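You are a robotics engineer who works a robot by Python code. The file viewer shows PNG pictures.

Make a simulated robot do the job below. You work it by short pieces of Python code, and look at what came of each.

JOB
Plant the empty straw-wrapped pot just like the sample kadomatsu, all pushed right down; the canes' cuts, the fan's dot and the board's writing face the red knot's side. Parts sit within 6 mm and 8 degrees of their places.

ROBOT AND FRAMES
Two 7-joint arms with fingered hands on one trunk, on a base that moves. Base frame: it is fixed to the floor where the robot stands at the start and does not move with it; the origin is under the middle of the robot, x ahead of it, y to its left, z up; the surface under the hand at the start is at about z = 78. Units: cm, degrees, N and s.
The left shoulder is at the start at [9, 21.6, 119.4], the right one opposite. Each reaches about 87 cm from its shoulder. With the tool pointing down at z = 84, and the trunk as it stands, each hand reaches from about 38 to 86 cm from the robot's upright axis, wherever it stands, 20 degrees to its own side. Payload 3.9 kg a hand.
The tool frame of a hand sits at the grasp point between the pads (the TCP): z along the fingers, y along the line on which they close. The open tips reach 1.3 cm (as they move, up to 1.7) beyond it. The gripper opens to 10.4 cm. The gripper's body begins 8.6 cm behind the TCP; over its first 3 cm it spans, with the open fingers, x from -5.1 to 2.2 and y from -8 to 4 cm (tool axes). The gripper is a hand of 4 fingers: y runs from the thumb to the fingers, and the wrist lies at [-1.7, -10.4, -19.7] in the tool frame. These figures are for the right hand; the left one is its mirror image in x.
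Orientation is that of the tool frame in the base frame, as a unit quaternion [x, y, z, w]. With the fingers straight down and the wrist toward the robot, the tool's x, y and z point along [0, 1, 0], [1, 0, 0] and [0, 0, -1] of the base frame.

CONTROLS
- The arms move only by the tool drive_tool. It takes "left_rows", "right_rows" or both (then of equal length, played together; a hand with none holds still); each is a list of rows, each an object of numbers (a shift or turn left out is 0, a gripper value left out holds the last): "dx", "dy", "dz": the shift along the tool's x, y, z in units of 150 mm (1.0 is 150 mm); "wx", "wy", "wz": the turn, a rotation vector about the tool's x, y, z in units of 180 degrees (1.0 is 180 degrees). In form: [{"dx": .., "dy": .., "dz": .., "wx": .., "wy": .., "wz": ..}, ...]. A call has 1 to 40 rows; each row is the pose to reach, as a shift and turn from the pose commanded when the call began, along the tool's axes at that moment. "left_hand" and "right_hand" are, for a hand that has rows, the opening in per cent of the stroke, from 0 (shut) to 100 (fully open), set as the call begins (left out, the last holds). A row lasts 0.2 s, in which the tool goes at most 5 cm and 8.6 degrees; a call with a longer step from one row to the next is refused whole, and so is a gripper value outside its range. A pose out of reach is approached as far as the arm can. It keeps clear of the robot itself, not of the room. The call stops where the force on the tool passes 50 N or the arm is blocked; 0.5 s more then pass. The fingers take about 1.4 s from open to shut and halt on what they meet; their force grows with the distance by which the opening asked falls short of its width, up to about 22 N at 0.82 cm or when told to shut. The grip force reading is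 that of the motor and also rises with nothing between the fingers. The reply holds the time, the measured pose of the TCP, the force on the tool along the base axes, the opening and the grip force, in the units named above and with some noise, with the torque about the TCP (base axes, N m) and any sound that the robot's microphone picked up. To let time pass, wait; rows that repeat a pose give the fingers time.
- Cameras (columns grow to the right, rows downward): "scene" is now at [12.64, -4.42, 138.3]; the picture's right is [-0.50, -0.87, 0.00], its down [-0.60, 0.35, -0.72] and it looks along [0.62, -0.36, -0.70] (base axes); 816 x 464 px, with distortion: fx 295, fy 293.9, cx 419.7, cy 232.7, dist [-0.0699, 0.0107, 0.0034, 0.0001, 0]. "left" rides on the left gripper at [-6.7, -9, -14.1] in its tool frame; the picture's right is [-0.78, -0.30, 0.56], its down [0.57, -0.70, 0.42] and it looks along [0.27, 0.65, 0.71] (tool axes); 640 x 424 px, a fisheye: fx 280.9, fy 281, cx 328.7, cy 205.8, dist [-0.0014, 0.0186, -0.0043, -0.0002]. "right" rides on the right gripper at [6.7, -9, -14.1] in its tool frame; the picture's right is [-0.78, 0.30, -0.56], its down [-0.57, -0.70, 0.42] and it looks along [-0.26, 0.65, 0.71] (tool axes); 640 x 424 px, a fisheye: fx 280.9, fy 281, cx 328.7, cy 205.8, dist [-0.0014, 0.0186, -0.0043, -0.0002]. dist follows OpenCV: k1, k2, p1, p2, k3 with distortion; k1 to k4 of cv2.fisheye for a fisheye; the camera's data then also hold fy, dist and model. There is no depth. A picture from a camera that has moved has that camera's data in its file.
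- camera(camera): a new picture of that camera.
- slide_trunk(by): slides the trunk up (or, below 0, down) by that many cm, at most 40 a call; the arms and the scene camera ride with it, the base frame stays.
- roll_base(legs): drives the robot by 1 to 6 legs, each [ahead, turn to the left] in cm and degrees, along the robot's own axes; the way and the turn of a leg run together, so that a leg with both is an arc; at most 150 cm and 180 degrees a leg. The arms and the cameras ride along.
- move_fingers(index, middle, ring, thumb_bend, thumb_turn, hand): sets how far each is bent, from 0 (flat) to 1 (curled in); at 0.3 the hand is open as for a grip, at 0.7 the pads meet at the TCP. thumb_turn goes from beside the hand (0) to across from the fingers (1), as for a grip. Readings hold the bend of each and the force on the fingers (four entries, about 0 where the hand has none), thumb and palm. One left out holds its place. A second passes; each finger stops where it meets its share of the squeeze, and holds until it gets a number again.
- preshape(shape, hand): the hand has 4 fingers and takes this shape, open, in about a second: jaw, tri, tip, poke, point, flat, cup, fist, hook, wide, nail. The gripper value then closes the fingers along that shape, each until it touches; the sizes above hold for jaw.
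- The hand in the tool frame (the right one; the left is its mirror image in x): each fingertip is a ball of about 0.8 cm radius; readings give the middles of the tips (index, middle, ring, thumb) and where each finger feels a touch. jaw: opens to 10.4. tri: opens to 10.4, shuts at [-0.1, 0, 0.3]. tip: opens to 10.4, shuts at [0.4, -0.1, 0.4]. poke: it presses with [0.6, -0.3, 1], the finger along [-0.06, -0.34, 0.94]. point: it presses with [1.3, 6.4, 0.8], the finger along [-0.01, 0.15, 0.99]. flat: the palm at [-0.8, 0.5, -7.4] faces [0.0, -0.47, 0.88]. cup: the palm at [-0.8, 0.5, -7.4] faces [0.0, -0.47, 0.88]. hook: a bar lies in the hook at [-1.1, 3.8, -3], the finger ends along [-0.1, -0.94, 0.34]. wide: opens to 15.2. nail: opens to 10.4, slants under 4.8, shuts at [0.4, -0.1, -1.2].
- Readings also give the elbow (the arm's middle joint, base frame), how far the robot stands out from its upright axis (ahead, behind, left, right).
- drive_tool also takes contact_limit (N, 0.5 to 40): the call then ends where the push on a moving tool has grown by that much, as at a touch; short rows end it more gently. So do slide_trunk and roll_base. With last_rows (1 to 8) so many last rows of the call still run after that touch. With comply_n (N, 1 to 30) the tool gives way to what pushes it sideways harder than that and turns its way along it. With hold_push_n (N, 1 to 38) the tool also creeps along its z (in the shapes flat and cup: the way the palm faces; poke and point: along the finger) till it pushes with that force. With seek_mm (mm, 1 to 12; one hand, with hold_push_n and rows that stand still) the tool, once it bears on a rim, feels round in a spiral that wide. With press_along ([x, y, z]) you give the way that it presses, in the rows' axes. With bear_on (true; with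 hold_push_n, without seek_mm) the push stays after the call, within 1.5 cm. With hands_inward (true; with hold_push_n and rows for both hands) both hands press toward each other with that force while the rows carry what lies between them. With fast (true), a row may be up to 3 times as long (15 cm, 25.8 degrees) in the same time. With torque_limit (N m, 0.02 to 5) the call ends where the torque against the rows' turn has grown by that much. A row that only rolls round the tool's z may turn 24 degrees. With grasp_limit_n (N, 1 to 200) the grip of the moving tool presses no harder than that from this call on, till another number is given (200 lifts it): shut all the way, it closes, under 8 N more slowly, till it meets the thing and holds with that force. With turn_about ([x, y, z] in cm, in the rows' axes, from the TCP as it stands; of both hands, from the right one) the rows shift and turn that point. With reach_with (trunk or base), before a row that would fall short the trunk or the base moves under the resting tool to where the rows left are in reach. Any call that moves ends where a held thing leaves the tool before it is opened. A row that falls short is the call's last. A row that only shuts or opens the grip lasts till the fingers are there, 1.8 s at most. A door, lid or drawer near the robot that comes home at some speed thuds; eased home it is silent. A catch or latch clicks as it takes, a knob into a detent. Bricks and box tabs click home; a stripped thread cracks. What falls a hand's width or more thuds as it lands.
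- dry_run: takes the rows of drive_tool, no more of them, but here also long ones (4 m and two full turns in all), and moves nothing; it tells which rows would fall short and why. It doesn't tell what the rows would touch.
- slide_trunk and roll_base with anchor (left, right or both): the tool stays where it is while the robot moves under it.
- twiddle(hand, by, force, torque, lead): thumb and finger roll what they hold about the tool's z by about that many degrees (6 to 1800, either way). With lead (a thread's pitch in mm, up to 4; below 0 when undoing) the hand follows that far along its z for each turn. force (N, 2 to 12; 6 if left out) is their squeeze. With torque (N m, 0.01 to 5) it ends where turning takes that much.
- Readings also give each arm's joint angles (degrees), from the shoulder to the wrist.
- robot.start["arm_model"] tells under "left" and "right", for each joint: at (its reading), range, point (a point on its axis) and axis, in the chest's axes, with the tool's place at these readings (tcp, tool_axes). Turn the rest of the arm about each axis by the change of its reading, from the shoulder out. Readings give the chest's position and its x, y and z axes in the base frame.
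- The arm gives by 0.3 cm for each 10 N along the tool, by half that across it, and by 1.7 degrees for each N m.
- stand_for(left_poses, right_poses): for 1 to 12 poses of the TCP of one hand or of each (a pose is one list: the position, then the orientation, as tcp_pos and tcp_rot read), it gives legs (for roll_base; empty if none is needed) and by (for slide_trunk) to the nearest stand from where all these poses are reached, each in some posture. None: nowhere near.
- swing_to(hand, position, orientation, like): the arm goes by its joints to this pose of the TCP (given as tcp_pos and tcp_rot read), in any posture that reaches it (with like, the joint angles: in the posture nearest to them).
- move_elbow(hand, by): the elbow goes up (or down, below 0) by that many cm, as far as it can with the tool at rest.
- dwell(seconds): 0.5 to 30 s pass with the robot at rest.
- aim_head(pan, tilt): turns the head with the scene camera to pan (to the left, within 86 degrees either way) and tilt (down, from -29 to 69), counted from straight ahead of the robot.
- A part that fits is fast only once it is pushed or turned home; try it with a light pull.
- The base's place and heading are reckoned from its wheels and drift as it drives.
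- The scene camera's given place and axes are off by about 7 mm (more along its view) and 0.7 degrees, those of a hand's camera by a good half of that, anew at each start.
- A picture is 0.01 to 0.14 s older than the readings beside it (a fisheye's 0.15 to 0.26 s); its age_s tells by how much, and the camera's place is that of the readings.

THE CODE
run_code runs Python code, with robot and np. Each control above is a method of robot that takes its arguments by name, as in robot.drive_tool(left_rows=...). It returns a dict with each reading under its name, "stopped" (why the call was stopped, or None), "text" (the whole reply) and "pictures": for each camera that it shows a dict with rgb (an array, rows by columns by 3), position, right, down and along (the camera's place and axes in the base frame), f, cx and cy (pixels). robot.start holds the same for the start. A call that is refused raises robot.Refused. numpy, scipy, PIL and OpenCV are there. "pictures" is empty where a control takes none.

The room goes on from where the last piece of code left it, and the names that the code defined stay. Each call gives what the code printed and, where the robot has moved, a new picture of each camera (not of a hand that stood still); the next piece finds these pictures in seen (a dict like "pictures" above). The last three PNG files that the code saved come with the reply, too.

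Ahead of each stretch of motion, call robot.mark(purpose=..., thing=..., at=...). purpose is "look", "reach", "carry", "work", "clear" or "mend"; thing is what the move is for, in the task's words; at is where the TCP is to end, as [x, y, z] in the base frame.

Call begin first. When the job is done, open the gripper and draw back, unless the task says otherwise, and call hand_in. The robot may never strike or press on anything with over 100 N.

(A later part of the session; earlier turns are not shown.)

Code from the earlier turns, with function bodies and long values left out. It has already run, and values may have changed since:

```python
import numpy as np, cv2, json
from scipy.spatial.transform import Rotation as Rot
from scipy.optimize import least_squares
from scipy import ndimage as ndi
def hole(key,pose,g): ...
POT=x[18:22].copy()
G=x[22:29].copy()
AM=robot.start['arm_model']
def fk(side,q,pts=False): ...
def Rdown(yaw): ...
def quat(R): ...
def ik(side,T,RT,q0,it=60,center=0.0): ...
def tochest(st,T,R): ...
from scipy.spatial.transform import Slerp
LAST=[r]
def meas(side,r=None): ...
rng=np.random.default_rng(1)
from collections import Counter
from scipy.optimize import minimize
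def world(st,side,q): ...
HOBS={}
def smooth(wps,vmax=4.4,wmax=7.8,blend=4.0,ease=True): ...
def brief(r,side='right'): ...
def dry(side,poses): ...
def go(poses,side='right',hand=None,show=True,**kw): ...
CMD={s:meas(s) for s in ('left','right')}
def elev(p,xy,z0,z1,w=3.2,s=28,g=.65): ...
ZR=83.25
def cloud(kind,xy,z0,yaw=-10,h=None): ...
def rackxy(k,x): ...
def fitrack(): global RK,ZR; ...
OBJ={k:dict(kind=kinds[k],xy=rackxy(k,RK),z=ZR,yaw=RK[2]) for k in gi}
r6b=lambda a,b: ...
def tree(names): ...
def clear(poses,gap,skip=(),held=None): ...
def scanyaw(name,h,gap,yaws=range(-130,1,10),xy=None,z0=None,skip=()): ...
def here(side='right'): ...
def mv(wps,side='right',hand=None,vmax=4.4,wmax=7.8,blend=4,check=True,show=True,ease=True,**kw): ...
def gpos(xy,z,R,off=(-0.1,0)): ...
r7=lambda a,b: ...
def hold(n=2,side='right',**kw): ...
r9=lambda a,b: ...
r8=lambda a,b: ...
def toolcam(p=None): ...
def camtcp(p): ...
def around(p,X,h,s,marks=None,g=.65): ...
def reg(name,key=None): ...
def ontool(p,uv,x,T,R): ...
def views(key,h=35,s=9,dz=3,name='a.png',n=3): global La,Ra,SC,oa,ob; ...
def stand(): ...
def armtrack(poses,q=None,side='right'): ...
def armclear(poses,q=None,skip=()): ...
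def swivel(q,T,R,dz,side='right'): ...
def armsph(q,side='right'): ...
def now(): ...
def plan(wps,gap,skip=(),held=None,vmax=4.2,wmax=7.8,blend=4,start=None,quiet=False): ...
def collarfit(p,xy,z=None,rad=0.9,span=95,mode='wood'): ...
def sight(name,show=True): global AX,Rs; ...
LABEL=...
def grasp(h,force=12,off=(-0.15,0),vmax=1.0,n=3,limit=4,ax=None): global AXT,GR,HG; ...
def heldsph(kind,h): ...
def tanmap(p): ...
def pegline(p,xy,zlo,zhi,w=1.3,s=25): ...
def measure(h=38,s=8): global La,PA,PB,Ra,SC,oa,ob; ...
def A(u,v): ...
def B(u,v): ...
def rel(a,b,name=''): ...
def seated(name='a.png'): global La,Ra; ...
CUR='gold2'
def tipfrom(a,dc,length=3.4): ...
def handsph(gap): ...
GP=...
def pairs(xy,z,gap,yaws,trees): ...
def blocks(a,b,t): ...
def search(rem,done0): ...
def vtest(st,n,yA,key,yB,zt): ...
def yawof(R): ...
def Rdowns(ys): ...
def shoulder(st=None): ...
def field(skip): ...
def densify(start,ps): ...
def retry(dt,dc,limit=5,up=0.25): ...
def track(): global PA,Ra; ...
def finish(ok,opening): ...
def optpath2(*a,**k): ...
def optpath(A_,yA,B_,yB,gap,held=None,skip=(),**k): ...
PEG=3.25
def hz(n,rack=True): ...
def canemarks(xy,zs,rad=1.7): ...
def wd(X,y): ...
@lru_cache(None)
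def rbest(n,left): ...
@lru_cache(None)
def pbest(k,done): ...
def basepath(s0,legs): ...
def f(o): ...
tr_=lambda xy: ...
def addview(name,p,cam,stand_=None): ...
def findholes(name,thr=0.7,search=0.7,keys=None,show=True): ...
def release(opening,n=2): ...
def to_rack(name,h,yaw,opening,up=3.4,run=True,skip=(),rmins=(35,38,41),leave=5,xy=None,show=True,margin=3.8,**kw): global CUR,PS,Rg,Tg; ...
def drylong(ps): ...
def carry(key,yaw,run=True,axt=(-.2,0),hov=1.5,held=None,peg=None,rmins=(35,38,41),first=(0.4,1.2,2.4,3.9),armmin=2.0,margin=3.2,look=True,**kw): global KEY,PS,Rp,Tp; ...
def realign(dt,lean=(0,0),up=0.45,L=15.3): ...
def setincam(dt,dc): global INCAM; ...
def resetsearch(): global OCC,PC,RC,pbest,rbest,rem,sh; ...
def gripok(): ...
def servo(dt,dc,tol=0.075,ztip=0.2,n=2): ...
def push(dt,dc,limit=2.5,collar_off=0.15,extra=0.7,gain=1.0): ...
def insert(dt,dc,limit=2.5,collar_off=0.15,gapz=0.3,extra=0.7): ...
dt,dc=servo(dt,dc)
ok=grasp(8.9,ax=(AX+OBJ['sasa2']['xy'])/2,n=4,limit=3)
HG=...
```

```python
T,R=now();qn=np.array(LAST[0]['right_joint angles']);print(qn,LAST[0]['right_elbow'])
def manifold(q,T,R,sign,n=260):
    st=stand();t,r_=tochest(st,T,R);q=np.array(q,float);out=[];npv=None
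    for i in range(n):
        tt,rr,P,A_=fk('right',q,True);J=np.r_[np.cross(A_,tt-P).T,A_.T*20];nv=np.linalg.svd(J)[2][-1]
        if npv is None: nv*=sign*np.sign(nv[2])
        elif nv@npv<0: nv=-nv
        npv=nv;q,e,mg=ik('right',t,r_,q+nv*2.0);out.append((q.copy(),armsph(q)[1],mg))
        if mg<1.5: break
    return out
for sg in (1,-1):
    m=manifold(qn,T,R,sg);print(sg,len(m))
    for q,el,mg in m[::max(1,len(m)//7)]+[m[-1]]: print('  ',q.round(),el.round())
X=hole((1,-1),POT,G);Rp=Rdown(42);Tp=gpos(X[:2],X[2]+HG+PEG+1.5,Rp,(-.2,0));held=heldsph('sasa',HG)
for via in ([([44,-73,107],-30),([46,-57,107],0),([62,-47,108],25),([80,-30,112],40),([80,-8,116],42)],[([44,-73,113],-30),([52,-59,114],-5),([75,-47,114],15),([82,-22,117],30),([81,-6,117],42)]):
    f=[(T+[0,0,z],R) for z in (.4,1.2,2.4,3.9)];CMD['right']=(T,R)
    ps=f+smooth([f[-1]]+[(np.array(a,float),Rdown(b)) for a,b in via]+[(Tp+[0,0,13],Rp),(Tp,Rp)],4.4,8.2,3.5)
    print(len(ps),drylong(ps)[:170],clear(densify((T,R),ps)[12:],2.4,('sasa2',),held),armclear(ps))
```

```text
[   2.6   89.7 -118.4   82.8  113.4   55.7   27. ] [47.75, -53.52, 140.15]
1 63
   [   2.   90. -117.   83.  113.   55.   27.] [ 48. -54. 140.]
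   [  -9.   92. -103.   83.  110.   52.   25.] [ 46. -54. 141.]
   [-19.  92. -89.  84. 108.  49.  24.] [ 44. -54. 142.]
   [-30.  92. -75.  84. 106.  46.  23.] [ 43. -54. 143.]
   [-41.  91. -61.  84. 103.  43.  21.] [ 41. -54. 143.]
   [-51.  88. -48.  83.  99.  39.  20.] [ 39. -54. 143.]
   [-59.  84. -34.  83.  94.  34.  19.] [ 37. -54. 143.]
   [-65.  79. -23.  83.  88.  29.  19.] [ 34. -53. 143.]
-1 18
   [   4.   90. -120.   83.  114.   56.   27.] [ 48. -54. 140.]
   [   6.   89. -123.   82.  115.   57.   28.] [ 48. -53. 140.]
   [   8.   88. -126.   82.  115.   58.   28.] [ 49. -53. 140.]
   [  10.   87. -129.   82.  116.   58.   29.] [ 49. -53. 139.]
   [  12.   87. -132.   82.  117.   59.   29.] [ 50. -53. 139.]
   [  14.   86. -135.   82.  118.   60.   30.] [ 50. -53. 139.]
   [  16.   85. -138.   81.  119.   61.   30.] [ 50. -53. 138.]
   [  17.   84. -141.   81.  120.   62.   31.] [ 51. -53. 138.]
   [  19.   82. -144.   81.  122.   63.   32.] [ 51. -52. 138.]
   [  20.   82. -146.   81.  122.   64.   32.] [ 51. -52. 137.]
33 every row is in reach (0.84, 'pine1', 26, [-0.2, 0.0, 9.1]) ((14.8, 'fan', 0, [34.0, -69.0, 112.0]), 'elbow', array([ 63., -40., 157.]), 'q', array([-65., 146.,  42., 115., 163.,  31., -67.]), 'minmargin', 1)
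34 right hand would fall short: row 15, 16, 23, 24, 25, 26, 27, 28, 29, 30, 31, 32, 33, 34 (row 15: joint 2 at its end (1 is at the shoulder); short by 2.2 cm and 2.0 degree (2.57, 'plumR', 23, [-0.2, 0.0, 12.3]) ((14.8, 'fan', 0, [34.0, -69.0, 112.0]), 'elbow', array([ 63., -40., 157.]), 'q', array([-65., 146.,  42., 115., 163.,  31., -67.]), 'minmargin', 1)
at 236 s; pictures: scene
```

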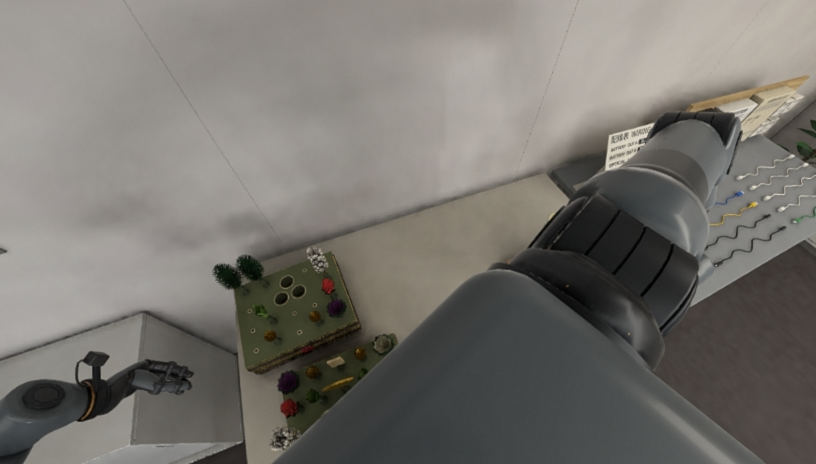

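```python
lo_,hi_=np.array(AM['right']['range']).T;mid_=(lo_+hi_)/2;half_=(hi_-lo_)/2
def ctl(q,poses,st,k1=0.,k3=0.,w=np.ones(7),sub=2,trace=False):
    q=np.array(q,float);out=[];prev=world(st,'right',q)[:2]
    for T,R in poses:
        sl=Slerp([0,1],Rot.from_matrix([prev[1],R]))
        for s in range(1,sub+1):
            t,r_=tochest(st,prev[0]+(T-prev[0])*s/sub,sl(s/sub).as_matrix())
            for it in range(3):
                tt,rr,P,A_=fk('right',q,True);e=np.r_[t-tt,Rot.from_matrix(r_@rr.T).as_rotvec()*20];J=np.r_[np.cross(A_,tt-P).T,A_.T*20]
                Ji=(J.T/w[:,None])@np.linalg.inv((J/w)@J.T+0.5*np.eye(6));dq=Ji@e
                if it==0:
                    u=(q-mid_)/half_;dq+=(np.eye(7)-Ji@J)@(-(k1*u+k3*u**7))
                q=np.clip(q+np.degrees(dq),lo_+1,hi_-1)
        prev=(T,R);out.append((q.copy(),np.linalg.norm(e)))
    return out if trace else q
def q_from_elbow(st,T,R,el,seed):
    t,r_=tochest(st,T,R)
    def f(q):
        Tw,Rw,P=world(st,'right',q);return np.r_[(Tw-T)*3,Rot.from_matrix(Rw@R.T).as_rotvec()*60,P[3]-el]
    return least_squares(f,seed,bounds=(lo_,hi_)).x
stA=(25.3,-0.8,13,26.1);stB=stand()
mk=lambda w,v=4.2:smooth([(np.array(a,float),Rdown(b)) for a,b in w],v,8,3.5)
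qp3=q_from_elbow(stB,np.array([96.53,8.49,104.5]),Rdown(8),[69.76,-24.9,128.17],[50,30,-50,80,0,-60,50]);print(qp3.round())
DATA=[(stA,[-11.5,56.9,41.6,134.8,69.2,-96.6,17.4],mk([([75.9,-34.6,132.8],13),([62,-52,117],-35),([43.4,-54.2,101],-90)]),[-57.6,-0.6,26.3,127.9,-7.9,-67.5,76.3]),
(stA,[-57.6,-0.6,26.3,127.9,-7.9,-67.5,76.3],mk([([43.4,-54.2,101],-90),([41.5,-54.2,95.5],-52),([41.7,-54.2,88.6],-52)],2),[-58.6,3.0,22.2,104.3,4.4,-25.0,42.1]),
(stA,[-58.6,3.0,22.2,104.3,4.4,-25.0,42.1],mk([([41.8,-54.2,88.6],-52),([41.8,-54.2,95.1],-52),([47,-50,102],-42),([66,-36,105],-15),([78,-2.6,101.7],10),([77.7,.4,96.7],10)],3.5),[-0.1,11.8,-34.7,100.6,-15.0,-65.2,43.3]),
(stB,qp3,mk([([96.5,8.5,104.5],8),([96,8,107],8),([89,-21,111],16),([75,-47,109],15),([51,-60,110],-8),([44,-73,101],-30),([43.7,-73,95.6],-30)]),[4.3,96.1,-120.0,88.3,110.2,56.0,27.2])]
for k1,k3 in [(0,0),(0.01,0),(0.03,0),(0,0.05),(0.01,0.05),(0,0.2)]:
    print(k1,k3,[np.round(ctl(q0,ps,st,k1,k3)-q1).astype(int).tolist() for st,q0,ps,q1 in DATA])
```

```text
[ 54.  22. -70.  77.  22. -67.  76.]
0 0 [[14, -14, 12, 0, -4, 0, -18], [-1, 2, -1, -1, -2, 1, 4], [-2, -5, 4, -1, -2, 1, -5], [18, -6, -24, -1, 6, 6, 3]]
0.01 0 [[15, -14, 13, 0, -4, 0, -19], [-1, 2, -1, -1, -2, 1, 4], [-1, -3, 2, -1, -1, 1, -3], [17, -5, -23, -1, 6, 6, 3]]
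0.03 0 [[16, -15, 14, 0, -5, 0, -20], [0, 1, -1, -1, -2, 1, 3], [1, 1, -1, 0, 1, 0, 1], [16, -5, -21, -1, 5, 5, 2]]
0 0.05 [[14, -14, 12, 0, -4, 0, -18], [1, 0, 0, 0, 0, 0, -1], [-3, -8, 6, -2, -4, 2, -8], [14, -4, -19, -1, 4, 5, 2]]
0.01 0.05 [[15, -14, 13, 0, -4, 0, -19], [1, 0, 1, 0, 1, 0, -1], [-2, -5, 4, -1, -2, 1, -5], [13, -4, -18, -1, 4, 4, 2]]
0 0.2 [[15, -14, 13, 0, -4, 0, -18], [6, -8, 8, 2, 8, -4, -18], [-3, -10, 7, -2, -4, 2, -9], [4, -1, -5, 0, 1, 1, 0]]
at 236 s; pictures: none, as the robot has not moved
```

```python
def simpost(ps,q=None):
    q=LAST[0]['right_joint angles'] if q is None else q;out=[]
    for k1,k3 in ((0,0),(0.03,0),(0,0.2)):
        tr=ctl(q,ps,stand(),k1,k3,sub=1,trace=True);qq=tr[-1][0];mg=min(min((t[0]-lo_).min(),(hi_-t[0]).min()) for t in tr)
        out.append((qq.round().astype(int).tolist(),armsph(qq)[1].round().astype(int).tolist(),round(mg)))
    return out
cands=[[([44,-73,107],-30),([46,-57,107],0),([62,-47,108],25),([80,-30,112],40),([80,-8,116],42)],
[([44,-73,112],-30),([52,-84,116],-40),([70,-76,115],-30),([86,-45,112],0),([86,-15,117],30)],
[([44,-73,112],-30),([52,-84,116],-60),([70,-76,115],-60),([88,-45,112],-20),([86,-15,117],30)],
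[([44,-73,112],-30),([52,-82,116],-10),([72,-72,115],10),([88,-45,112],30),([86,-15,117],40)],
[([44,-73,106],-30),([44,-55,105],-30),([60,-46,103],-10),([78,-32,108],10),([80,-10,116],35)]]
for via in cands:
    ps=f+smooth([f[-1]]+[(np.array(a,float),Rdown(b)) for a,b in via]+[(Tp+[0,0,13],Rp),(Tp,Rp)],4.6,8.2,3.5)
    print(len(ps),drylong(ps)[:120],clear(densify((T,R),ps)[12:],2.4,('sasa2',),held)[:3]);print('   ',simpost(ps))
```

```text
32 every row is in reach (0.83, 'pine1', 25)
    [([-65, 146, 40, 114, 163, 31, -64], [63, -40, 157], 1), ([-65, 146, 40, 114, 163, 31, -64], [63, -40, 157], 1), ([-65, 146, 40, 114, 163, 31, -62], [63, -40, 157], 1)]
38 every row is in reach (1.31, 'plumW', 84)
    [([-65, 146, 40, 114, 163, 31, -64], [63, -40, 157], 1), ([-65, 146, 40, 114, 163, 31, -64], [63, -40, 157], 1), ([-65, 146, 40, 114, 163, 31, -62], [63, -40, 157], 1)]
38 right hand would fall short: row 19, 20, 21, 22, 23, 24, 25, 26, 27, 28, 29, 30, 31, 32, 33, 34, 35, 36, 37, 38 (row 19: (1.37, 'plumW', 84)
    [([-65, 146, 40, 114, 163, 31, -64], [63, -40, 157], 1), ([-65, 146, 40, 114, 163, 31, -63], [63, -40, 157], 1), ([-65, 146, 40, 114, 163, 31, -62], [63, -40, 157], 1)]
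37 right hand would fall short: row 32, 33, 34, 35, 36, 37 (row 32: joint 1, 2 at its end (1 is at the shoulder); short by  (1.32, 'plumW', 81)
    [([6, 18, -18, 102, -155, 65, 170], [51, -32, 116], 1), ([6, 18, -19, 102, -154, 64, 170], [51, -32, 116], 1), ([3, 12, -14, 102, -158, 66, 165], [49, -30, 115], 1)]
32 right hand would fall short: row 19, 20, 21, 22, 23, 24, 25, 26, 27, 28, 29, 30, 31, 32 (row 19: joint 2, 5 at its end ( (1.06, 'board', 12)
    [([-65, 146, 40, 114, 163, 31, -64], [63, -40, 157], 1), ([-65, 146, 40, 114, 163, 31, -63], [63, -40, 157], 1), ([-65, 146, 40, 114, 163, 31, -62], [63, -40, 157], 1)]
at 236 s; pictures: scene
```

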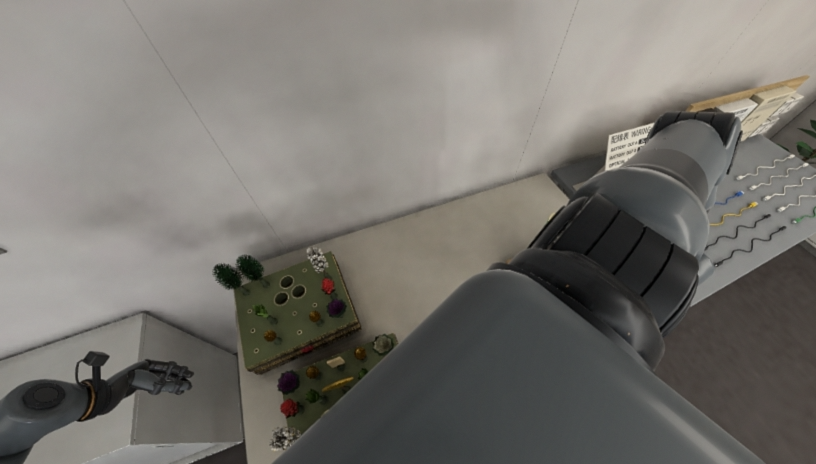

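```python
st_,q0,ps0,q1=DATA[3]
tr=ctl(q0,ps0,st_,0,0.2,sub=1,trace=True)
for (Tq,Rq),(q,e) in list(zip(ps0,tr))[::3]: print(Tq.round(),round(yawof(Rq)),q.round(),armsph(q)[1].round())
rev=ps0[::-1];print('reverse',simpost([(T+[0,0,2],R)]+rev))
```

```text
[ 96.   8. 106.] 8 [ 54.  24. -69.  81.  23. -69.  76.] [ 70. -26. 129.]
[ 94.  -2. 108.] 11 [ 45.  44. -65. 104.  24. -70.  73.] [ 68. -36. 130.]
[ 91. -14. 110.] 14 [ 34.  67. -58. 121.  29. -60.  67.] [ 62. -47. 134.]
[ 87. -25. 111.] 16 [ 19.  93. -52. 130.  32. -40.  67.] [ 54. -52. 144.]
[ 81. -36. 110.] 15 [ 11. 117. -63. 125. -13.  -9. 113.] [ 49. -51. 154.]
[ 74. -47. 109.] 14 [  92.  136. -145.  113.  -43.   12.  118.] [ 38. -52. 150.]
[ 64. -53. 109.] 4 [  84.  146. -145.  117.  -36.   16.  101.] [ 33. -49. 151.]
[ 53. -59. 110.] -6 [  72.  146. -146.  120.   -7.   19.   69.] [ 33. -48. 154.]
[ 47. -68. 105.] -21 [  76.  146. -146.  111.   42.   17.   36.] [ 33. -49. 153.]
[ 44. -73.  97.] -30 [  72.  133. -146.   98.   85.   38.   21.] [ 39. -51. 153.]
reverse [([-65, 146, 88, 143, 163, 95, -47], [63, -39, 159], 1), ([-65, 146, 88, 143, 163, 94, -47], [63, -39, 159], 1), ([-65, 146, 83, 143, 163, 84, -49], [63, -39, 158], 1)]
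at 236 s; pictures: none, as the robot has not moved
```

```python
def jointpath(qa,qb,n=30): return [np.array(qa)*(1-s)+np.array(qb)*s for s in np.linspace(0,1,n)]
def checkjp(qs,gap,skip,held):
    st=stand();P=[world(st,'right',q)[:2] for q in qs];t,I=tree([n for n in OBJ if n not in skip])
    a=min((t.query(armsph(q)[0][:,:3])[0]-armsph(q)[0][:,3]).min() for q in qs)
    Ts=np.array([p[0] for p in P]);d=Ts[-1]-Ts[0];d/=np.linalg.norm(d);dev=np.linalg.norm(np.cross(Ts-Ts[0],d),axis=1).max()
    return dict(hand=clear(P,gap,skip,held)[:3],arm=round(a,1),dev=round(dev,1),zmin=round(Ts[:,2].min(),1),tilt=round(max(np.degrees(np.arccos(-p[1][2,2])) for p in P)),xmax=round(Ts[:,0].max())),Ts[::5].round().astype(int).tolist()
for zl in (112,120):
    up=f+smooth([f[-1],(np.r_[T[:2],zl],R)]);qa=ctl(qn,up,stB,0,0.2,sub=1);print(zl,dry('right',up),qa.round())
    for goal,yaw in (([83,-4,120],42),([86,-30,118],15)):
        for el in ([52,-35,119],[58,-42,125]):
            qb=q_from_elbow(stB,np.array(goal,float),Rdown(yaw),el,[20,30,-40,110,0,-70,40])
            print('  ',goal,qb.round(),*checkjp(jointpath(qa,qb),2.4,('sasa2',),held))
```

```text
112 every row is in reach [  -7.  126. -111.  109.   94.   55.   35.]
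   [83, -4, 120] [ 16.  25. -26. 133.  27. -92.  16.] {'hand': (-1.69, 'pine1', 6), 'arm': np.float64(7.1), 'dev': np.float64(30.2), 'zmin': np.float64(88.3), 'tilt': 39, 'xmax': 83} [[44, -73, 112], [49, -54, 94], [55, -33, 88], [62, -17, 91], [71, -6, 99], [79, -2, 111]]
   [83, -4, 120] [ 24.  45. -33. 134.  38. -81.  31.] {'hand': (-0.93, 'pine1', 6), 'arm': np.float64(7.7), 'dev': np.float64(26.7), 'zmin': np.float64(90.4), 'tilt': 38, 'xmax': 83} [[44, -73, 112], [50, -56, 96], [57, -38, 91], [64, -23, 92], [72, -12, 99], [79, -5, 110]]
   [86, -30, 118] [  2.  21.  11. 130.  27. -97.   2.] {'hand': (-0.98, 'pine1', 5), 'arm': np.float64(7.3), 'dev': np.float64(31.9), 'zmin': np.float64(89.4), 'tilt': 32, 'xmax': 89} [[44, -73, 112], [52, -53, 94], [62, -32, 89], [72, -18, 94], [83, -14, 105], [89, -21, 115]]
   [86, -30, 118] [ -1.  41.   6. 130.  39. -90.  16.] {'hand': (-1.12, 'pine1', 5), 'arm': np.float64(6.8), 'dev': np.float64(29.3), 'zmin': np.float64(90.5), 'tilt': 32, 'xmax': 87} [[44, -73, 112], [52, -56, 96], [61, -38, 91], [70, -25, 93], [79, -20, 102], [86, -22, 112]]
120 every row is in reach [ -12.  137. -111.  112.   85.   59.   45.]
   [83, -4, 120] [ 16.  25. -26. 133.  27. -92.  16.] {'hand': (-1.0, 'pine1', 7), 'arm': np.float64(9.0), 'dev': np.float64(31.8), 'zmin': np.float64(89.7), 'tilt': 38, 'xmax': 83} [[44, -73, 120], [48, -57, 100], [54, -37, 91], [61, -20, 91], [71, -8, 98], [79, -3, 110]]
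   [83, -4, 120] [ 24.  45. -33. 134.  38. -81.  31.] {'hand': (-0.81, 'pine1', 7), 'arm': np.float64(8.7), 'dev': np.float64(28.5), 'zmin': np.float64(92.0), 'tilt': 36, 'xmax': 83} [[44, -73, 120], [49, -59, 102], [56, -42, 93], [64, -26, 93], [72, -14, 99], [79, -6, 109]]
   [86, -30, 118] [  2.  21.  11. 130.  27. -97.   2.] {'hand': (-0.85, 'pine1', 6), 'arm': np.float64(8.1), 'dev': np.float64(31.5), 'zmin': np.float64(91.2), 'tilt': 30, 'xmax': 89} [[44, -73, 120], [51, -56, 99], [60, -37, 91], [71, -22, 95], [83, -16, 105], [89, -22, 115]]
   [86, -30, 118] [ -1.  41.   6. 130.  39. -90.  16.] {'hand': (-1.07, 'pine1', 6), 'arm': np.float64(7.8), 'dev': np.float64(29.4), 'zmin': np.float64(92.3), 'tilt': 31, 'xmax': 87} [[44, -73, 120], [51, -59, 101], [59, -42, 93], [69, -29, 94], [79, -22, 102], [86, -23, 112]]
at 236 s; pictures: scene
```

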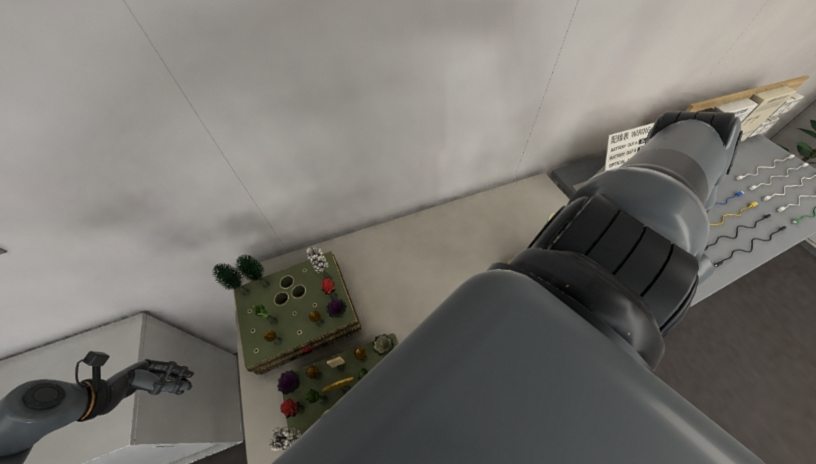

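```python
def planswing(qa,qb,gap,held,skip,nmid=1,seeds=6,margin=6,freeb=None):
    D,o=field(skip);S=handsph(gap)[::4]
    if held is not None: S=np.r_[S,held[::2]]
    st=stand();u=np.linspace(0,1,9)[1:]
    def cost(x,v=False):
        Q=[np.array(qa,float)]+list(x.reshape(-1,7))+[np.array(qb,float)];c=0;Tp_=world(st,'right',Q[0])[0]
        for a,b in zip(Q[:-1],Q[1:]):
            zlow=min(world(st,'right',a)[0][2],world(st,'right',b)[0][2]);c+=np.linalg.norm(b-a)/25
            for s in u:
                Tq,Rq,P=world(st,'right',a*(1-s)+b*s);pts=S[:,:3]@Rq.T+Tq
                d=(ndi.map_coordinates(D,(pts-o).T,order=1,mode='nearest')-S[:,3]).min()
                c+=max(0,margin-d)**2+np.linalg.norm(Tq-Tp_)/8+(1+Rq[2,2])*6+max(0,zlow-2.5-Tq[2])**2+max(0,Tq[0]-92)**2+max(0,118-P[3][2])**2*.2;Tp_=Tq
        xm=x.reshape(-1,7);return c+np.sum(np.maximum(0,lo_+10-xm)**2+np.maximum(0,xm-hi_+10)**2)
    best=None
    for i in range(seeds):
        x0=np.ravel([np.array(qa)*(1-s)+np.array(qb)*s for s in np.linspace(0,1,nmid+2)[1:-1]])+(rng.normal(0,25,7*nmid) if i else 0)
        s=minimize(cost,x0,method='L-BFGS-B',options=dict(maxiter=60,eps=0.2))
        if best is None or s.fun<best.fun: best=s
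    return [np.array(qa,float)]+list(best.x.reshape(-1,7))+[np.array(qb,float)],best.fun
qa=np.array([-7,126,-111,109,94,55,35.]);qb=q_from_elbow(stB,np.array([84,-12,120.]),Rdown(35),[54,-38,120],[20,30,-40,110,0,-70,40]);print(qb.round())
for nm in (1,2):
    Q,c=planswing(qa,qb,2.4,held,('sasa2',),nm,seeds=3);print(nm,round(c,1))
    for a,b in zip(Q[:-1],Q[1:]): print('  ',b.round(),*checkjp(jointpath(a,b),2.4,('sasa2',),held))
```

```text
[ 11.  33. -16. 136.  33. -92.  17.]
1 55.6
   [-22. 107. -61. 134.  78. -41.  25.] {'hand': (4.34, 'board', 3), 'arm': np.float64(14.0), 'dev': np.float64(6.6), 'zmin': np.float64(97.0), 'tilt': 72, 'xmax': 43} [[43, -73, 112], [42, -67, 105], [41, -60, 100], [39, -53, 98], [37, -48, 97], [36, -44, 98]]
   [ 11.  33. -16. 136.  33. -92.  17.] {'hand': (5.39, 'plumW', 29), 'arm': np.float64(15.2), 'dev': np.float64(12.5), 'zmin': np.float64(95.9), 'tilt': 72, 'xmax': 84} [[35, -42, 100], [45, -34, 96], [55, -27, 96], [65, -20, 100], [74, -15, 106], [80, -13, 114]]
2 25.4
   [   9.  130. -123.  131.   65.   50.   -1.] {'hand': (5.12, 'board', 11), 'arm': np.float64(25.8), 'dev': np.float64(1.5), 'zmin': np.float64(106.5), 'tilt': 7, 'xmax': 45} [[43, -73, 112], [43, -69, 111], [43, -65, 109], [43, -62, 108], [44, -58, 107], [44, -54, 107]]
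   [ 13. 118. -32. 134.  74. -26.  27.] {'hand': (6.1, 'pine1', 4), 'arm': np.float64(15.8), 'dev': np.float64(9.3), 'zmin': np.float64(103.6), 'tilt': 8, 'xmax': 87} [[45, -50, 106], [53, -48, 104], [62, -45, 104], [70, -42, 106], [77, -37, 109], [83, -33, 115]]
   [ 11.  33. -16. 136.  33. -92.  17.] {'hand': (5.27, 'plumW', 27), 'arm': np.float64(20.1), 'dev': np.float64(2.9), 'zmin': np.float64(117.7), 'tilt': 7, 'xmax': 87} [[87, -30, 121], [86, -25, 119], [86, -21, 118], [86, -18, 118], [86, -15, 118], [85, -13, 119]]
at 236 s; pictures: none, as the robot has not moved
```

```python
T,R=now();CMD['right']=(T,R);f=[(T+[0,0,z],R) for z in (.4,1.2,2.4,3.9)]
Tm_,Rm1,_=world(stB,'right',Q[1]);print(Tm_,yawof(Rm1))
ps=f+smooth([f[-1],(np.r_[T[:2],109.5],R),(np.array([45,-51,107.]),Rdown(yawof(Rm1)))],4,7.8,3.5)
d=dry('right',ps);c=clear(densify((T,R),ps)[12:],2.4,('sasa2',),held);print(len(ps),d,c,simpost(ps))
if 'every' in d and c[0]>1.5:
    robot.mark(purpose='carry',thing='second bamboo-grass sprig to its hole in the empty pot',at=[83.3,-1.0,95.9])
    r=go(ps);qa=np.array(r['right_joint angles']);print(qa,r['right_elbow'])
    qb=q_from_elbow(stB,np.array([83.5,-7,119.]),Rdown(40),[53,-35,119],[20,30,-40,110,0,-70,40]);print(qb.round())
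    Q,c=planswing(qa,qb,2.4,held,('sasa2',),1,seeds=4);print(round(c,1))
    for a,b in zip(Q[:-1],Q[1:]): print('  ',b.round(),*checkjp(jointpath(a,b),2.4,('sasa2',),held))
```

```text
[ 44.91 -50.34 106.47] 16.413557384733505
16 every row is in reach (3.12, 'berry2', 2, [-0.2, 0.0, 9.1]) [([3, 130, -118, 134, 73, 54, -11], [46, -49, 160], 10), ([-2, 129, -114, 134, 74, 56, -11], [47, -49, 159], 10), ([-12, 128, -105, 134, 77, 58, -12], [48, -49, 159], 10)]
t=240.1 stop=None pos=[44.91, -50.99, 106.92] F=[-0.4, -0.9, -0.2] M=[-0.04, -0.01, 0.01] gap=2.04 ff=[4.1, 6.1, 0.0, 0.0, 10.0, 0.0]
[   1.8  128.9 -117.9  133.1   72.8   55.2  -11. ] [46.07, -49.44, 159.2]
[ 13.  27. -22. 133.  28. -92.  15.]
32.6
   [ 70. 108. -84. 134.  55. -14.  42.] {'hand': (6.79, 'pine1', 2), 'arm': np.float64(15.2), 'dev': np.float64(11.8), 'zmin': np.float64(103.8), 'tilt': 21, 'xmax': 92} [[45, -51, 107], [54, -45, 104], [64, -39, 104], [73, -34, 107], [81, -28, 113], [88, -23, 121]]
   [ 13.  27. -22. 133.  28. -92.  15.] {'hand': (3.46, 'plumW', 29), 'arm': np.float64(22.3), 'dev': np.float64(6.3), 'zmin': np.float64(119.1), 'tilt': 21, 'xmax': 92} [[92, -19, 129], [90, -12, 124], [88, -6, 122], [86, -3, 121], [85, -1, 122], [84, -3, 121]]
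at 240 s; pictures: scene, right
```

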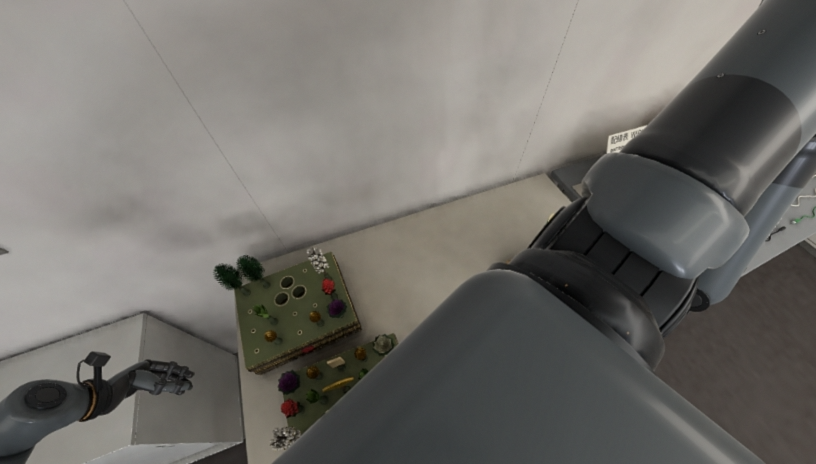

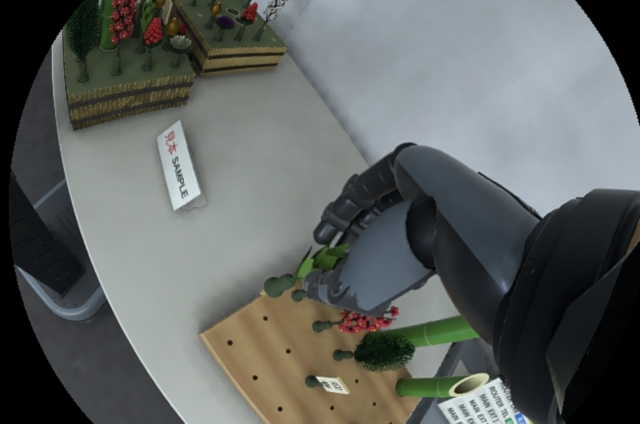

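```python
qm=np.array([13,118,-32,132,74,-26,27.]);qb=q_from_elbow(stB,np.array([87,-20,117.]),Rdown(30),[52,-36,118.5],[20,30,-20,125,20,-80,20])
res=[checkjp(jointpath(a,b),2.4,('sasa2',),held) for a,b in ((qa,qm),(qm,qb))]
print(qb.round());[print(x) for x in res]
def swing(q):
    Tq,Rq,_=world(stand(),'right',q)
    r=robot.swing_to(hand='right',position=[float(v) for v in Tq],orientation=quat(Rq),like=[float(v) for v in q]);LAST[0]=r;CMD['right']=meas('right')
    print(brief(r),r['right_joint angles'],r['right_elbow']);return r
if min(x[0]['hand'][0] for x in res)>4:
    r=swing(qm)
    if not r['stopped'] and np.abs(np.array(r['right_joint angles'])-qm).max()<15: r=swing(qb)
```

```text
[  5.  26.  -3. 129.  32. -91.   4.]
({'hand': (5.65, 'pine1', 4), 'arm': np.float64(15.6), 'dev': np.float64(9.7), 'zmin': np.float64(103.5), 'tilt': 8, 'xmax': 88}, [[45, -51, 107], [53, -48, 104], [61, -45, 104], [70, -41, 105], [77, -38, 109], [84, -34, 115]])
({'hand': (10.69, 'plumW', 29), 'arm': np.float64(20.0), 'dev': np.float64(3.1), 'zmin': np.float64(117.3), 'tilt': 9, 'xmax': 90}, [[88, -31, 122], [88, -27, 120], [89, -23, 119], [89, -20, 119], [89, -19, 119], [89, -20, 119]])
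Traceback (most recent call last):
  File "code93", line 10, in <module>
    r=swing(qm)
  File "code93", line 7, in swing
    r=robot.swing_to(hand='right',position=[float(v) for v in Tq],orientation=quat(Rq),like=[float(v) for v in q]);LAST[0]=r;CMD['right']=meas('right')
Refused: it found no way there; nothing moved
at 240 s; pictures: scene
```

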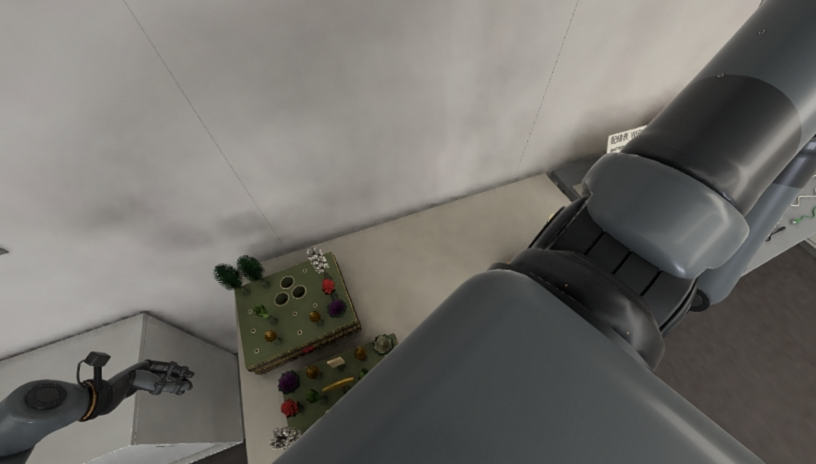

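```python
T,R=now();CMD['right']=(T,R)
pj=[world(stB,'right',q)[:2] for q in jointpath(qa,qm,16)[1:]]
print(dry('right',pj));tr=ctl(qa,pj,stB,0,0,sub=2,trace=True)
for (Tq,Rq),(q,e) in list(zip(pj,tr))[::2]: print(Tq.round(),round(yawof(Rq)),q.round(),armsph(q)[1].round())
print(dry('right',pj+[(np.array([87,-20,117.]),Rdown(30)),(np.array([83,-1,117.]),Rdown(42)),(np.array([83,-1,96.]),Rdown(42))]))
found=[]
for i in range(250):
    v=[([rng.uniform(55,66),rng.uniform(-48,-40),rng.uniform(101,110)],rng.uniform(-10,60)),([rng.uniform(70,84),rng.uniform(-46,-26),rng.uniform(101,118)],rng.uniform(-20,70)),([rng.uniform(82,92),rng.uniform(-30,-18),rng.uniform(104,120)],rng.uniform(10,60))]
    ps=smooth([(T,R)]+[(np.array(a),Rdown(b)) for a,b in v],4.5,8,3.5)
    tr=ctl(qa,ps,stB,0,0,sub=1,trace=True);q=tr[-1][0];mg=min(min((t[0]-lo_).min(),(hi_-t[0]).min()) for t in tr)
    found.append((q,mg,v))
print(Counter((bool(q[0]>-20),bool(q[1]<105),bool(q[5]<0),bool(mg>3)) for q,mg,v in found))
for q,mg,v in sorted(found,key=lambda a:a[0][1])[:8]: print(q.round(),round(mg),[(np.round(a).tolist(),round(b)) for a,b in v])
```

```text
every row is in reach
[ 48. -50. 105.] 19 [   4.  128. -113.  133.   72.   49.   -8.] [ 46. -49. 159.]
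[ 54. -48. 104.] 24 [   8.  127. -105.  133.   72.   38.   -3.] [ 46. -50. 158.]
[ 61. -45. 103.] 28 [ 13. 125. -96. 133.  71.  27.   3.] [ 47. -50. 157.]
[ 67. -42. 104.] 32 [ 17. 123. -88. 132.  69.  16.   9.] [ 47. -51. 157.]
[ 73. -40. 107.] 34 [ 19. 121. -78. 132.  65.   5.  18.] [ 48. -51. 156.]
[ 79. -37. 110.] 35 [  2. 122. -50. 131.  63.  -1.  28.] [ 50. -50. 157.]
[ 84. -34. 115.] 35 [ -4. 124. -30. 131.  72. -10.  27.] [ 51. -49. 158.]
[ 88. -31. 121.] 33 [ -1. 124. -20. 131.  75. -20.  30.] [ 51. -49. 158.]
every row is in reach
Counter({(False, False, False, False): 97, (False, False, True, False): 70, (True, True, True, False): 25, (True, True, False, False): 20, (True, True, True, True): 13, (True, False, False, False): 11, (True, False, True, False): 6, (False, False, True, True): 3, (True, True, False, True): 3, (False, False, False, True): 1, (True, False, True, True): 1})
[ 11.  61. -37. 113.  28. -52.  46.] 6 [([60.0, -42.0, 104.0], 46), ([80.0, -37.0, 113.0], 40), ([92.0, -22.0, 104.0], 15)]
[ -5.  63. -29. 126.  27. -50.  37.] 1 [([62.0, -42.0, 110.0], 7), ([78.0, -46.0, 105.0], 30), ([83.0, -21.0, 104.0], 26)]
[ 142.   65. -146.  128.  163.   23. -102.] 1 [([55.0, -45.0, 110.0], 42), ([83.0, -26.0, 101.0], -3), ([87.0, -22.0, 107.0], 48)]
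[ 169.   66. -146.  114.  163.   30. -169.] 1 [([65.0, -40.0, 109.0], -3), ([72.0, -31.0, 103.0], -14), ([88.0, -28.0, 107.0], 45)]
[ 18.  69. -40. 124.  31. -60.  57.] 8 [([65.0, -43.0, 102.0], 39), ([79.0, -37.0, 117.0], 41), ([90.0, -19.0, 111.0], 14)]
[ 16.  70. -44. 117.  36. -44.  39.] 9 [([64.0, -47.0, 101.0], 26), ([77.0, -44.0, 117.0], 35), ([89.0, -20.0, 105.0], 29)]
[ 120.   70. -146.  131.  163.   34.  -73.] 1 [([56.0, -47.0, 101.0], 60), ([77.0, -36.0, 101.0], 2), ([82.0, -20.0, 107.0], 27)]
[ 27.  75. -52.  81. -62.  40. 116.] 1 [([58.0, -42.0, 109.0], -7), ([70.0, -39.0, 109.0], 62), ([92.0, -27.0, 104.0], 59)]
at 240 s; pictures: scene
```

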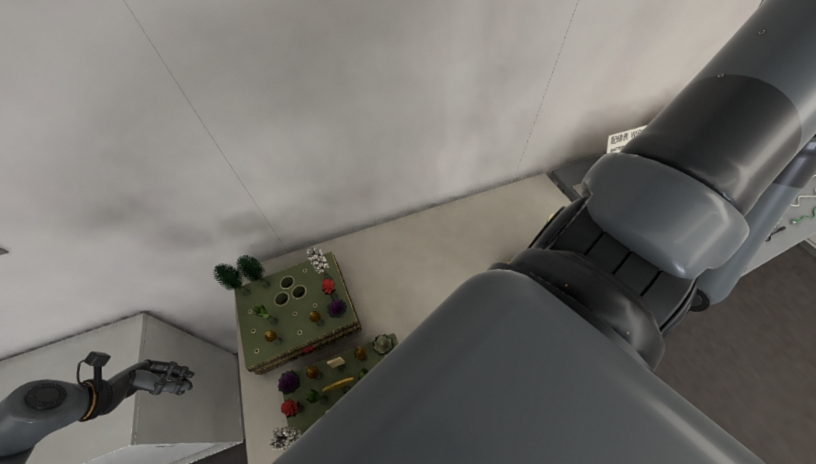

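```python
pj=[world(stB,'right',q)[:2] for q in [qa+(qm-qa)*s for s in (.03,.09,.17,.25,.33,.41,.49,.57,.65,.72,.79,.85)]]
off=T-world(stB,'right',qa)[0];pj=[(a+off,b) for a,b in pj]
ps=pj+smooth([pj[-1],(np.array([89,-25,116.]),Rdown(30))],3.5,ease=False)+[(np.array([89.3,-24,116.]),Rdown(30))]
d=dry('right',ps);c=clear(densify((T,R),ps),2.4,('sasa2',),held);print(len(ps),d,c,simpost(ps))
if 'every' in d and c[0]>4:
    r=go(ps);q=np.array(r['right_joint angles']);print(q,r['right_elbow'])
    Tq,Rq=meas('right')
    for sg in (1,-1):
        m=manifold(q,Tq,Rq,sg,120);print(sg,[(a.round().astype(int).tolist(),int(b[2])) for a,b,c_ in m[::20]])
```

```text
17 every row is in reach (5.43, 'pine1', 6, [-0.2, 0.0, 9.1]) [([15, 89, -33, 127, 58, -43, 34], [54, -52, 143], 11), ([16, 90, -33, 127, 58, -43, 34], [54, -52, 143], 11), ([19, 92, -37, 128, 59, -41, 36], [54, -52, 144], 11)]
t=244.0 stop=None pos=[89.35, -24.12, 116.24] F=[0.4, -0.1, -0.5] M=[0.04, -0.02, 0.02] gap=2.04 ff=[3.9, 6.9, 0.1, 0.0, 9.9, 0.1]
[  9.6  84.9 -25.2 127.   58.1 -46.8  31.2] [53.52, -52.03, 140.33]
1 [([9, 84, -24, 127, 58, -48, 30], 139), ([2, 59, -8, 126, 51, -68, 17], 128), ([4, 32, 1, 124, 38, -86, 1], 119), ([11, 6, 11, 122, 21, -99, -18], 115), ([22, -15, 26, 119, 2, -104, -38], 118)]
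-1 [([11, 86, -26, 127, 59, -46, 32], 140), ([33, 97, -54, 128, 58, -35, 40], 146), ([59, 100, -83, 129, 55, -30, 45], 149), ([85, 100, -113, 128, 51, -26, 50], 152), ([110, 96, -141, 127, 45, -20, 58], 154)]
at 244 s; pictures: scene, right
```

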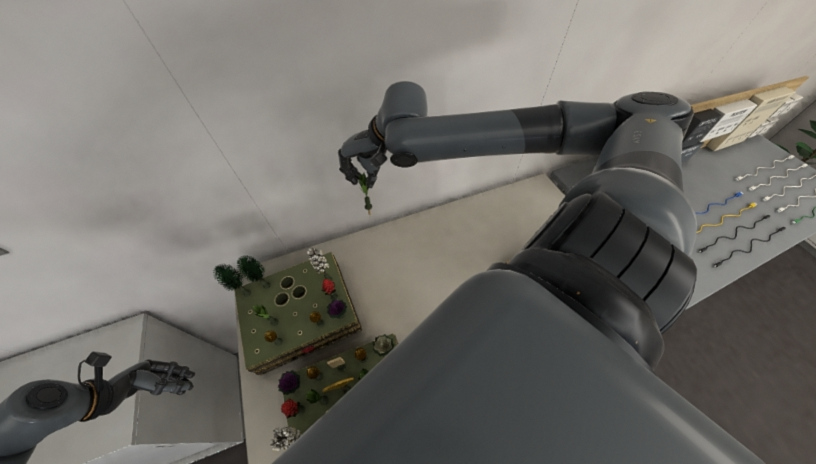

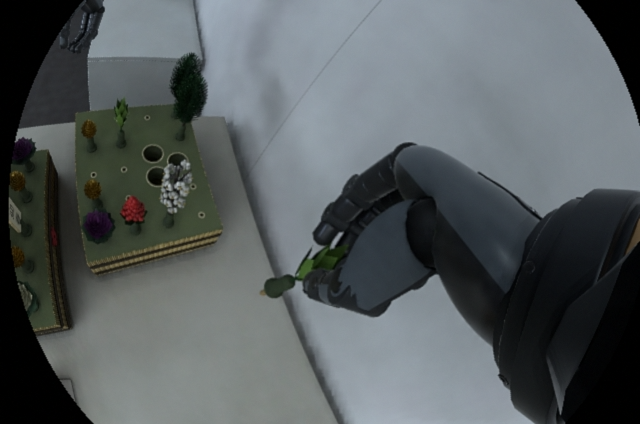

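```python
r=robot.move_elbow(hand='right',by=-22);LAST[0]=r;print(brief(r),r['right_joint angles'],r['right_elbow'])
KEY=(1,-1);X=hole(KEY,POT,G);Rp=Rdown(42);Tp=gpos(X[:2],X[2]+HG+PEG+1.5,Rp,(-.2,0));T,R=now();CMD['right']=(T,R)
ps=smooth([(T,R),(np.array([81,-12,117.]),Rdown(38)),(np.r_[Tp[:2],115],Rp),(Tp,Rp)],3.8,7.8,3)
d=dry('right',ps);c=clear(densify((T,R),ps),2.4,('sasa2',),held);print(len(ps),d,c,armclear(ps)[0])
if 'every' in d and c[0]>1.2: go(ps);measure()
```

```text
t=246.0 stop=None pos=[89.3, -24.08, 116.25] F=[0.5, -0.1, 0.0] M=[-0.03, -0.02, 0.01] gap=2.02 ff=[4.0, 7.0, 0.0, 0.0, 9.6, 0.0] [4.8, 28.0, 2.5, 124.1, 36.1, -88.3, -1.6] [51.49, -36.93, 118.29]
13 every row is in reach (2.75, 'plumW', 38, [-3.2, 1.0, -4.2]) (14.7, 'plumW', 12, [76.0, -9.0, 120.0])
t=248.9 stop=None pos=[83.05, -0.67, 100.4] F=[0.1, 0.4, -0.9] M=[0.01, 0.02, -0.01] gap=2.02 ff=[3.7, 6.9, 0.1, 0.0, 9.4, 0.1]
holes seen 7 9
at 249 s; pictures: scene, right, a.png
```

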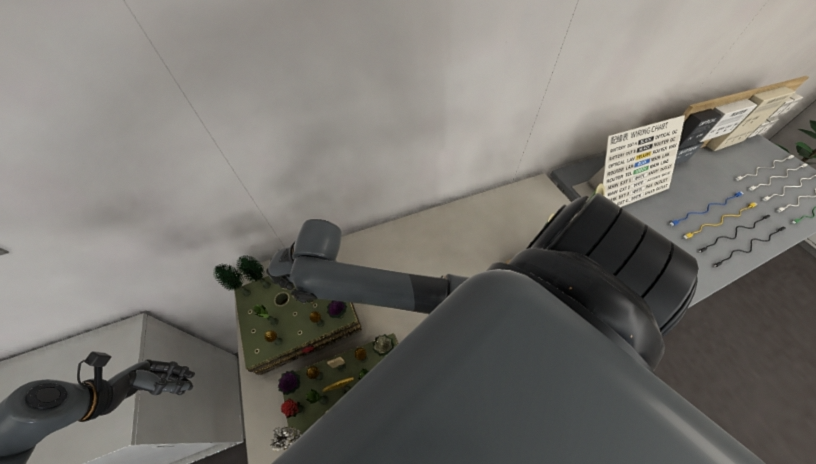

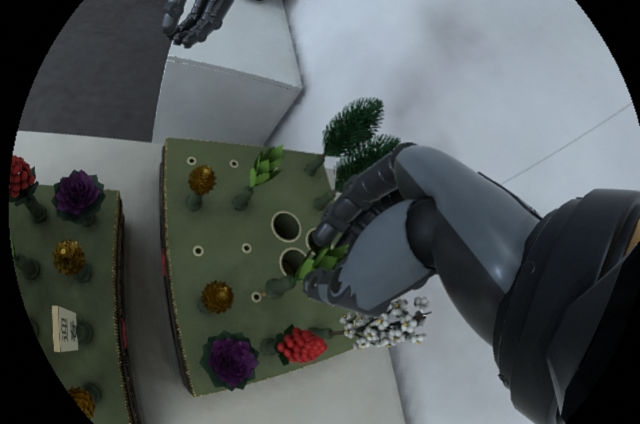

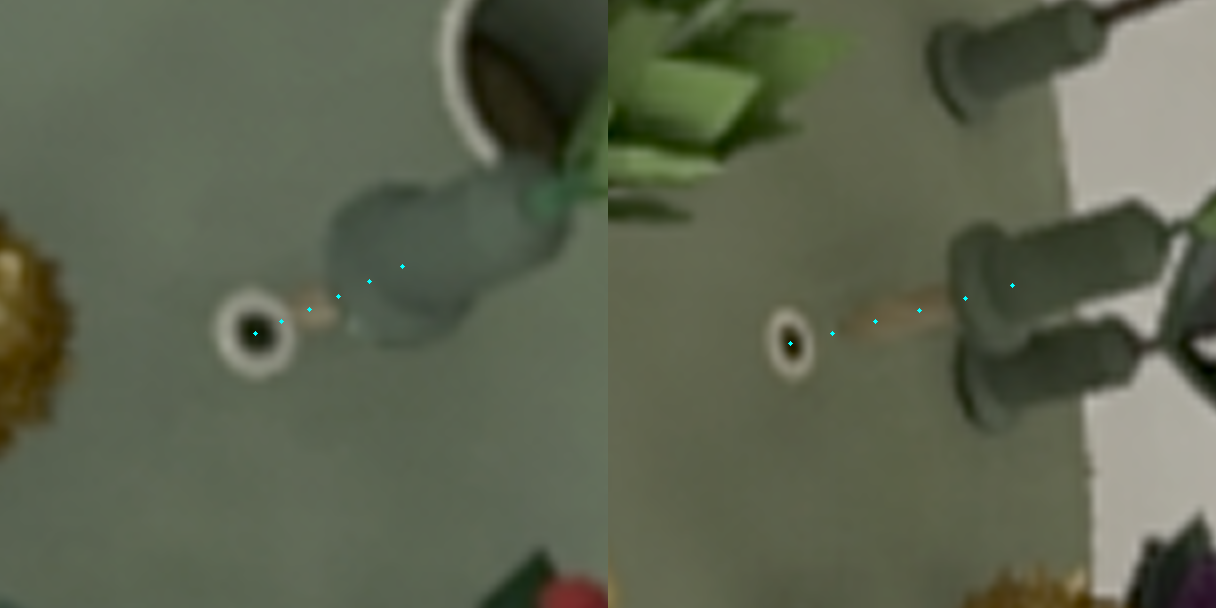

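```python
dt=rel((288,320),(832,336),'tip');dc=rel((402,265),(992,290),'collar');dt[:2]=dt[:2]*.6+dc[:2]*.4
finish(insert(dt,dc),34)
_armclear=armclear
def armclear(poses,q=None,skip=()):
    out=_armclear(poses,q,skip);tr=ctl(LAST[0]['right_joint angles'] if q is None else q,poses,stand(),0,0,sub=1,trace=True)
    Qs=np.array([t[0] for t in tr]);info=('q2max',round(Qs[:,1].max()),'q6max',round(Qs[:,5].max()),'end',Qs[-1].round().astype(int).tolist())
    best=out[0]
    if Qs[:,1].max()>92: best=(-9,'HIGH ELBOW',0)
    print('   posture',*info)
    return (best,)+out[1:]
GP['pine']=(12.0,5.3);resetsearch()
```

```text
tip [ 0.01 -0.    1.03] [0.07, 0.07]
collar [0.08 0.04 4.66] [0.09, 0.09]
second look: tip [-0.02 -0.09  0.18] 6
stopped [83.05, -0.73, 95.98] F=[0.6, 0.2, 0.6] M=[0.01, -0.02, -0.02] gap=2.07 ff=[3.0, 7.8, 0.1, 0.0, 9.6, 0.0] | tip [ 0.02  0.1  -3.55] collar [0.07 0.13 0.08]
open 3.58 [0.5, 0.0, 0.1]
0.6994921391076447
('pine2', 0.8, -64, (3, -2), 2.2, 60, '', '')
('board', 2.2, -12, (0, 0), 1.9, -9, '', 'L hidden')
('fan', 2.1, -12, (1, 0), 2.2, -9, '', '')
('white', 2.2, -80, (0, 2), 2.2, 30, '', '')
('caneS', 2.2, -34, 'cR', 1.8, -31, '', 'L hidden')
('berry2', 1.4, -24, (1, 2), 1.9, 30, '', '')
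('plumR', 2.0, -40, (2, 2), 1.3, 80, '', '')
('pine1', 1.5, 56, (3, -1), 1.2, 20, '', '')
('caneM', 2.2, 10, 'cL', 2.2, 13, '', '')
('caneT', 2.2, -12, 'cB', 1.3, -9, 'R hidden', 'L hidden')
at 255 s; pictures: scene, right, a.png
```

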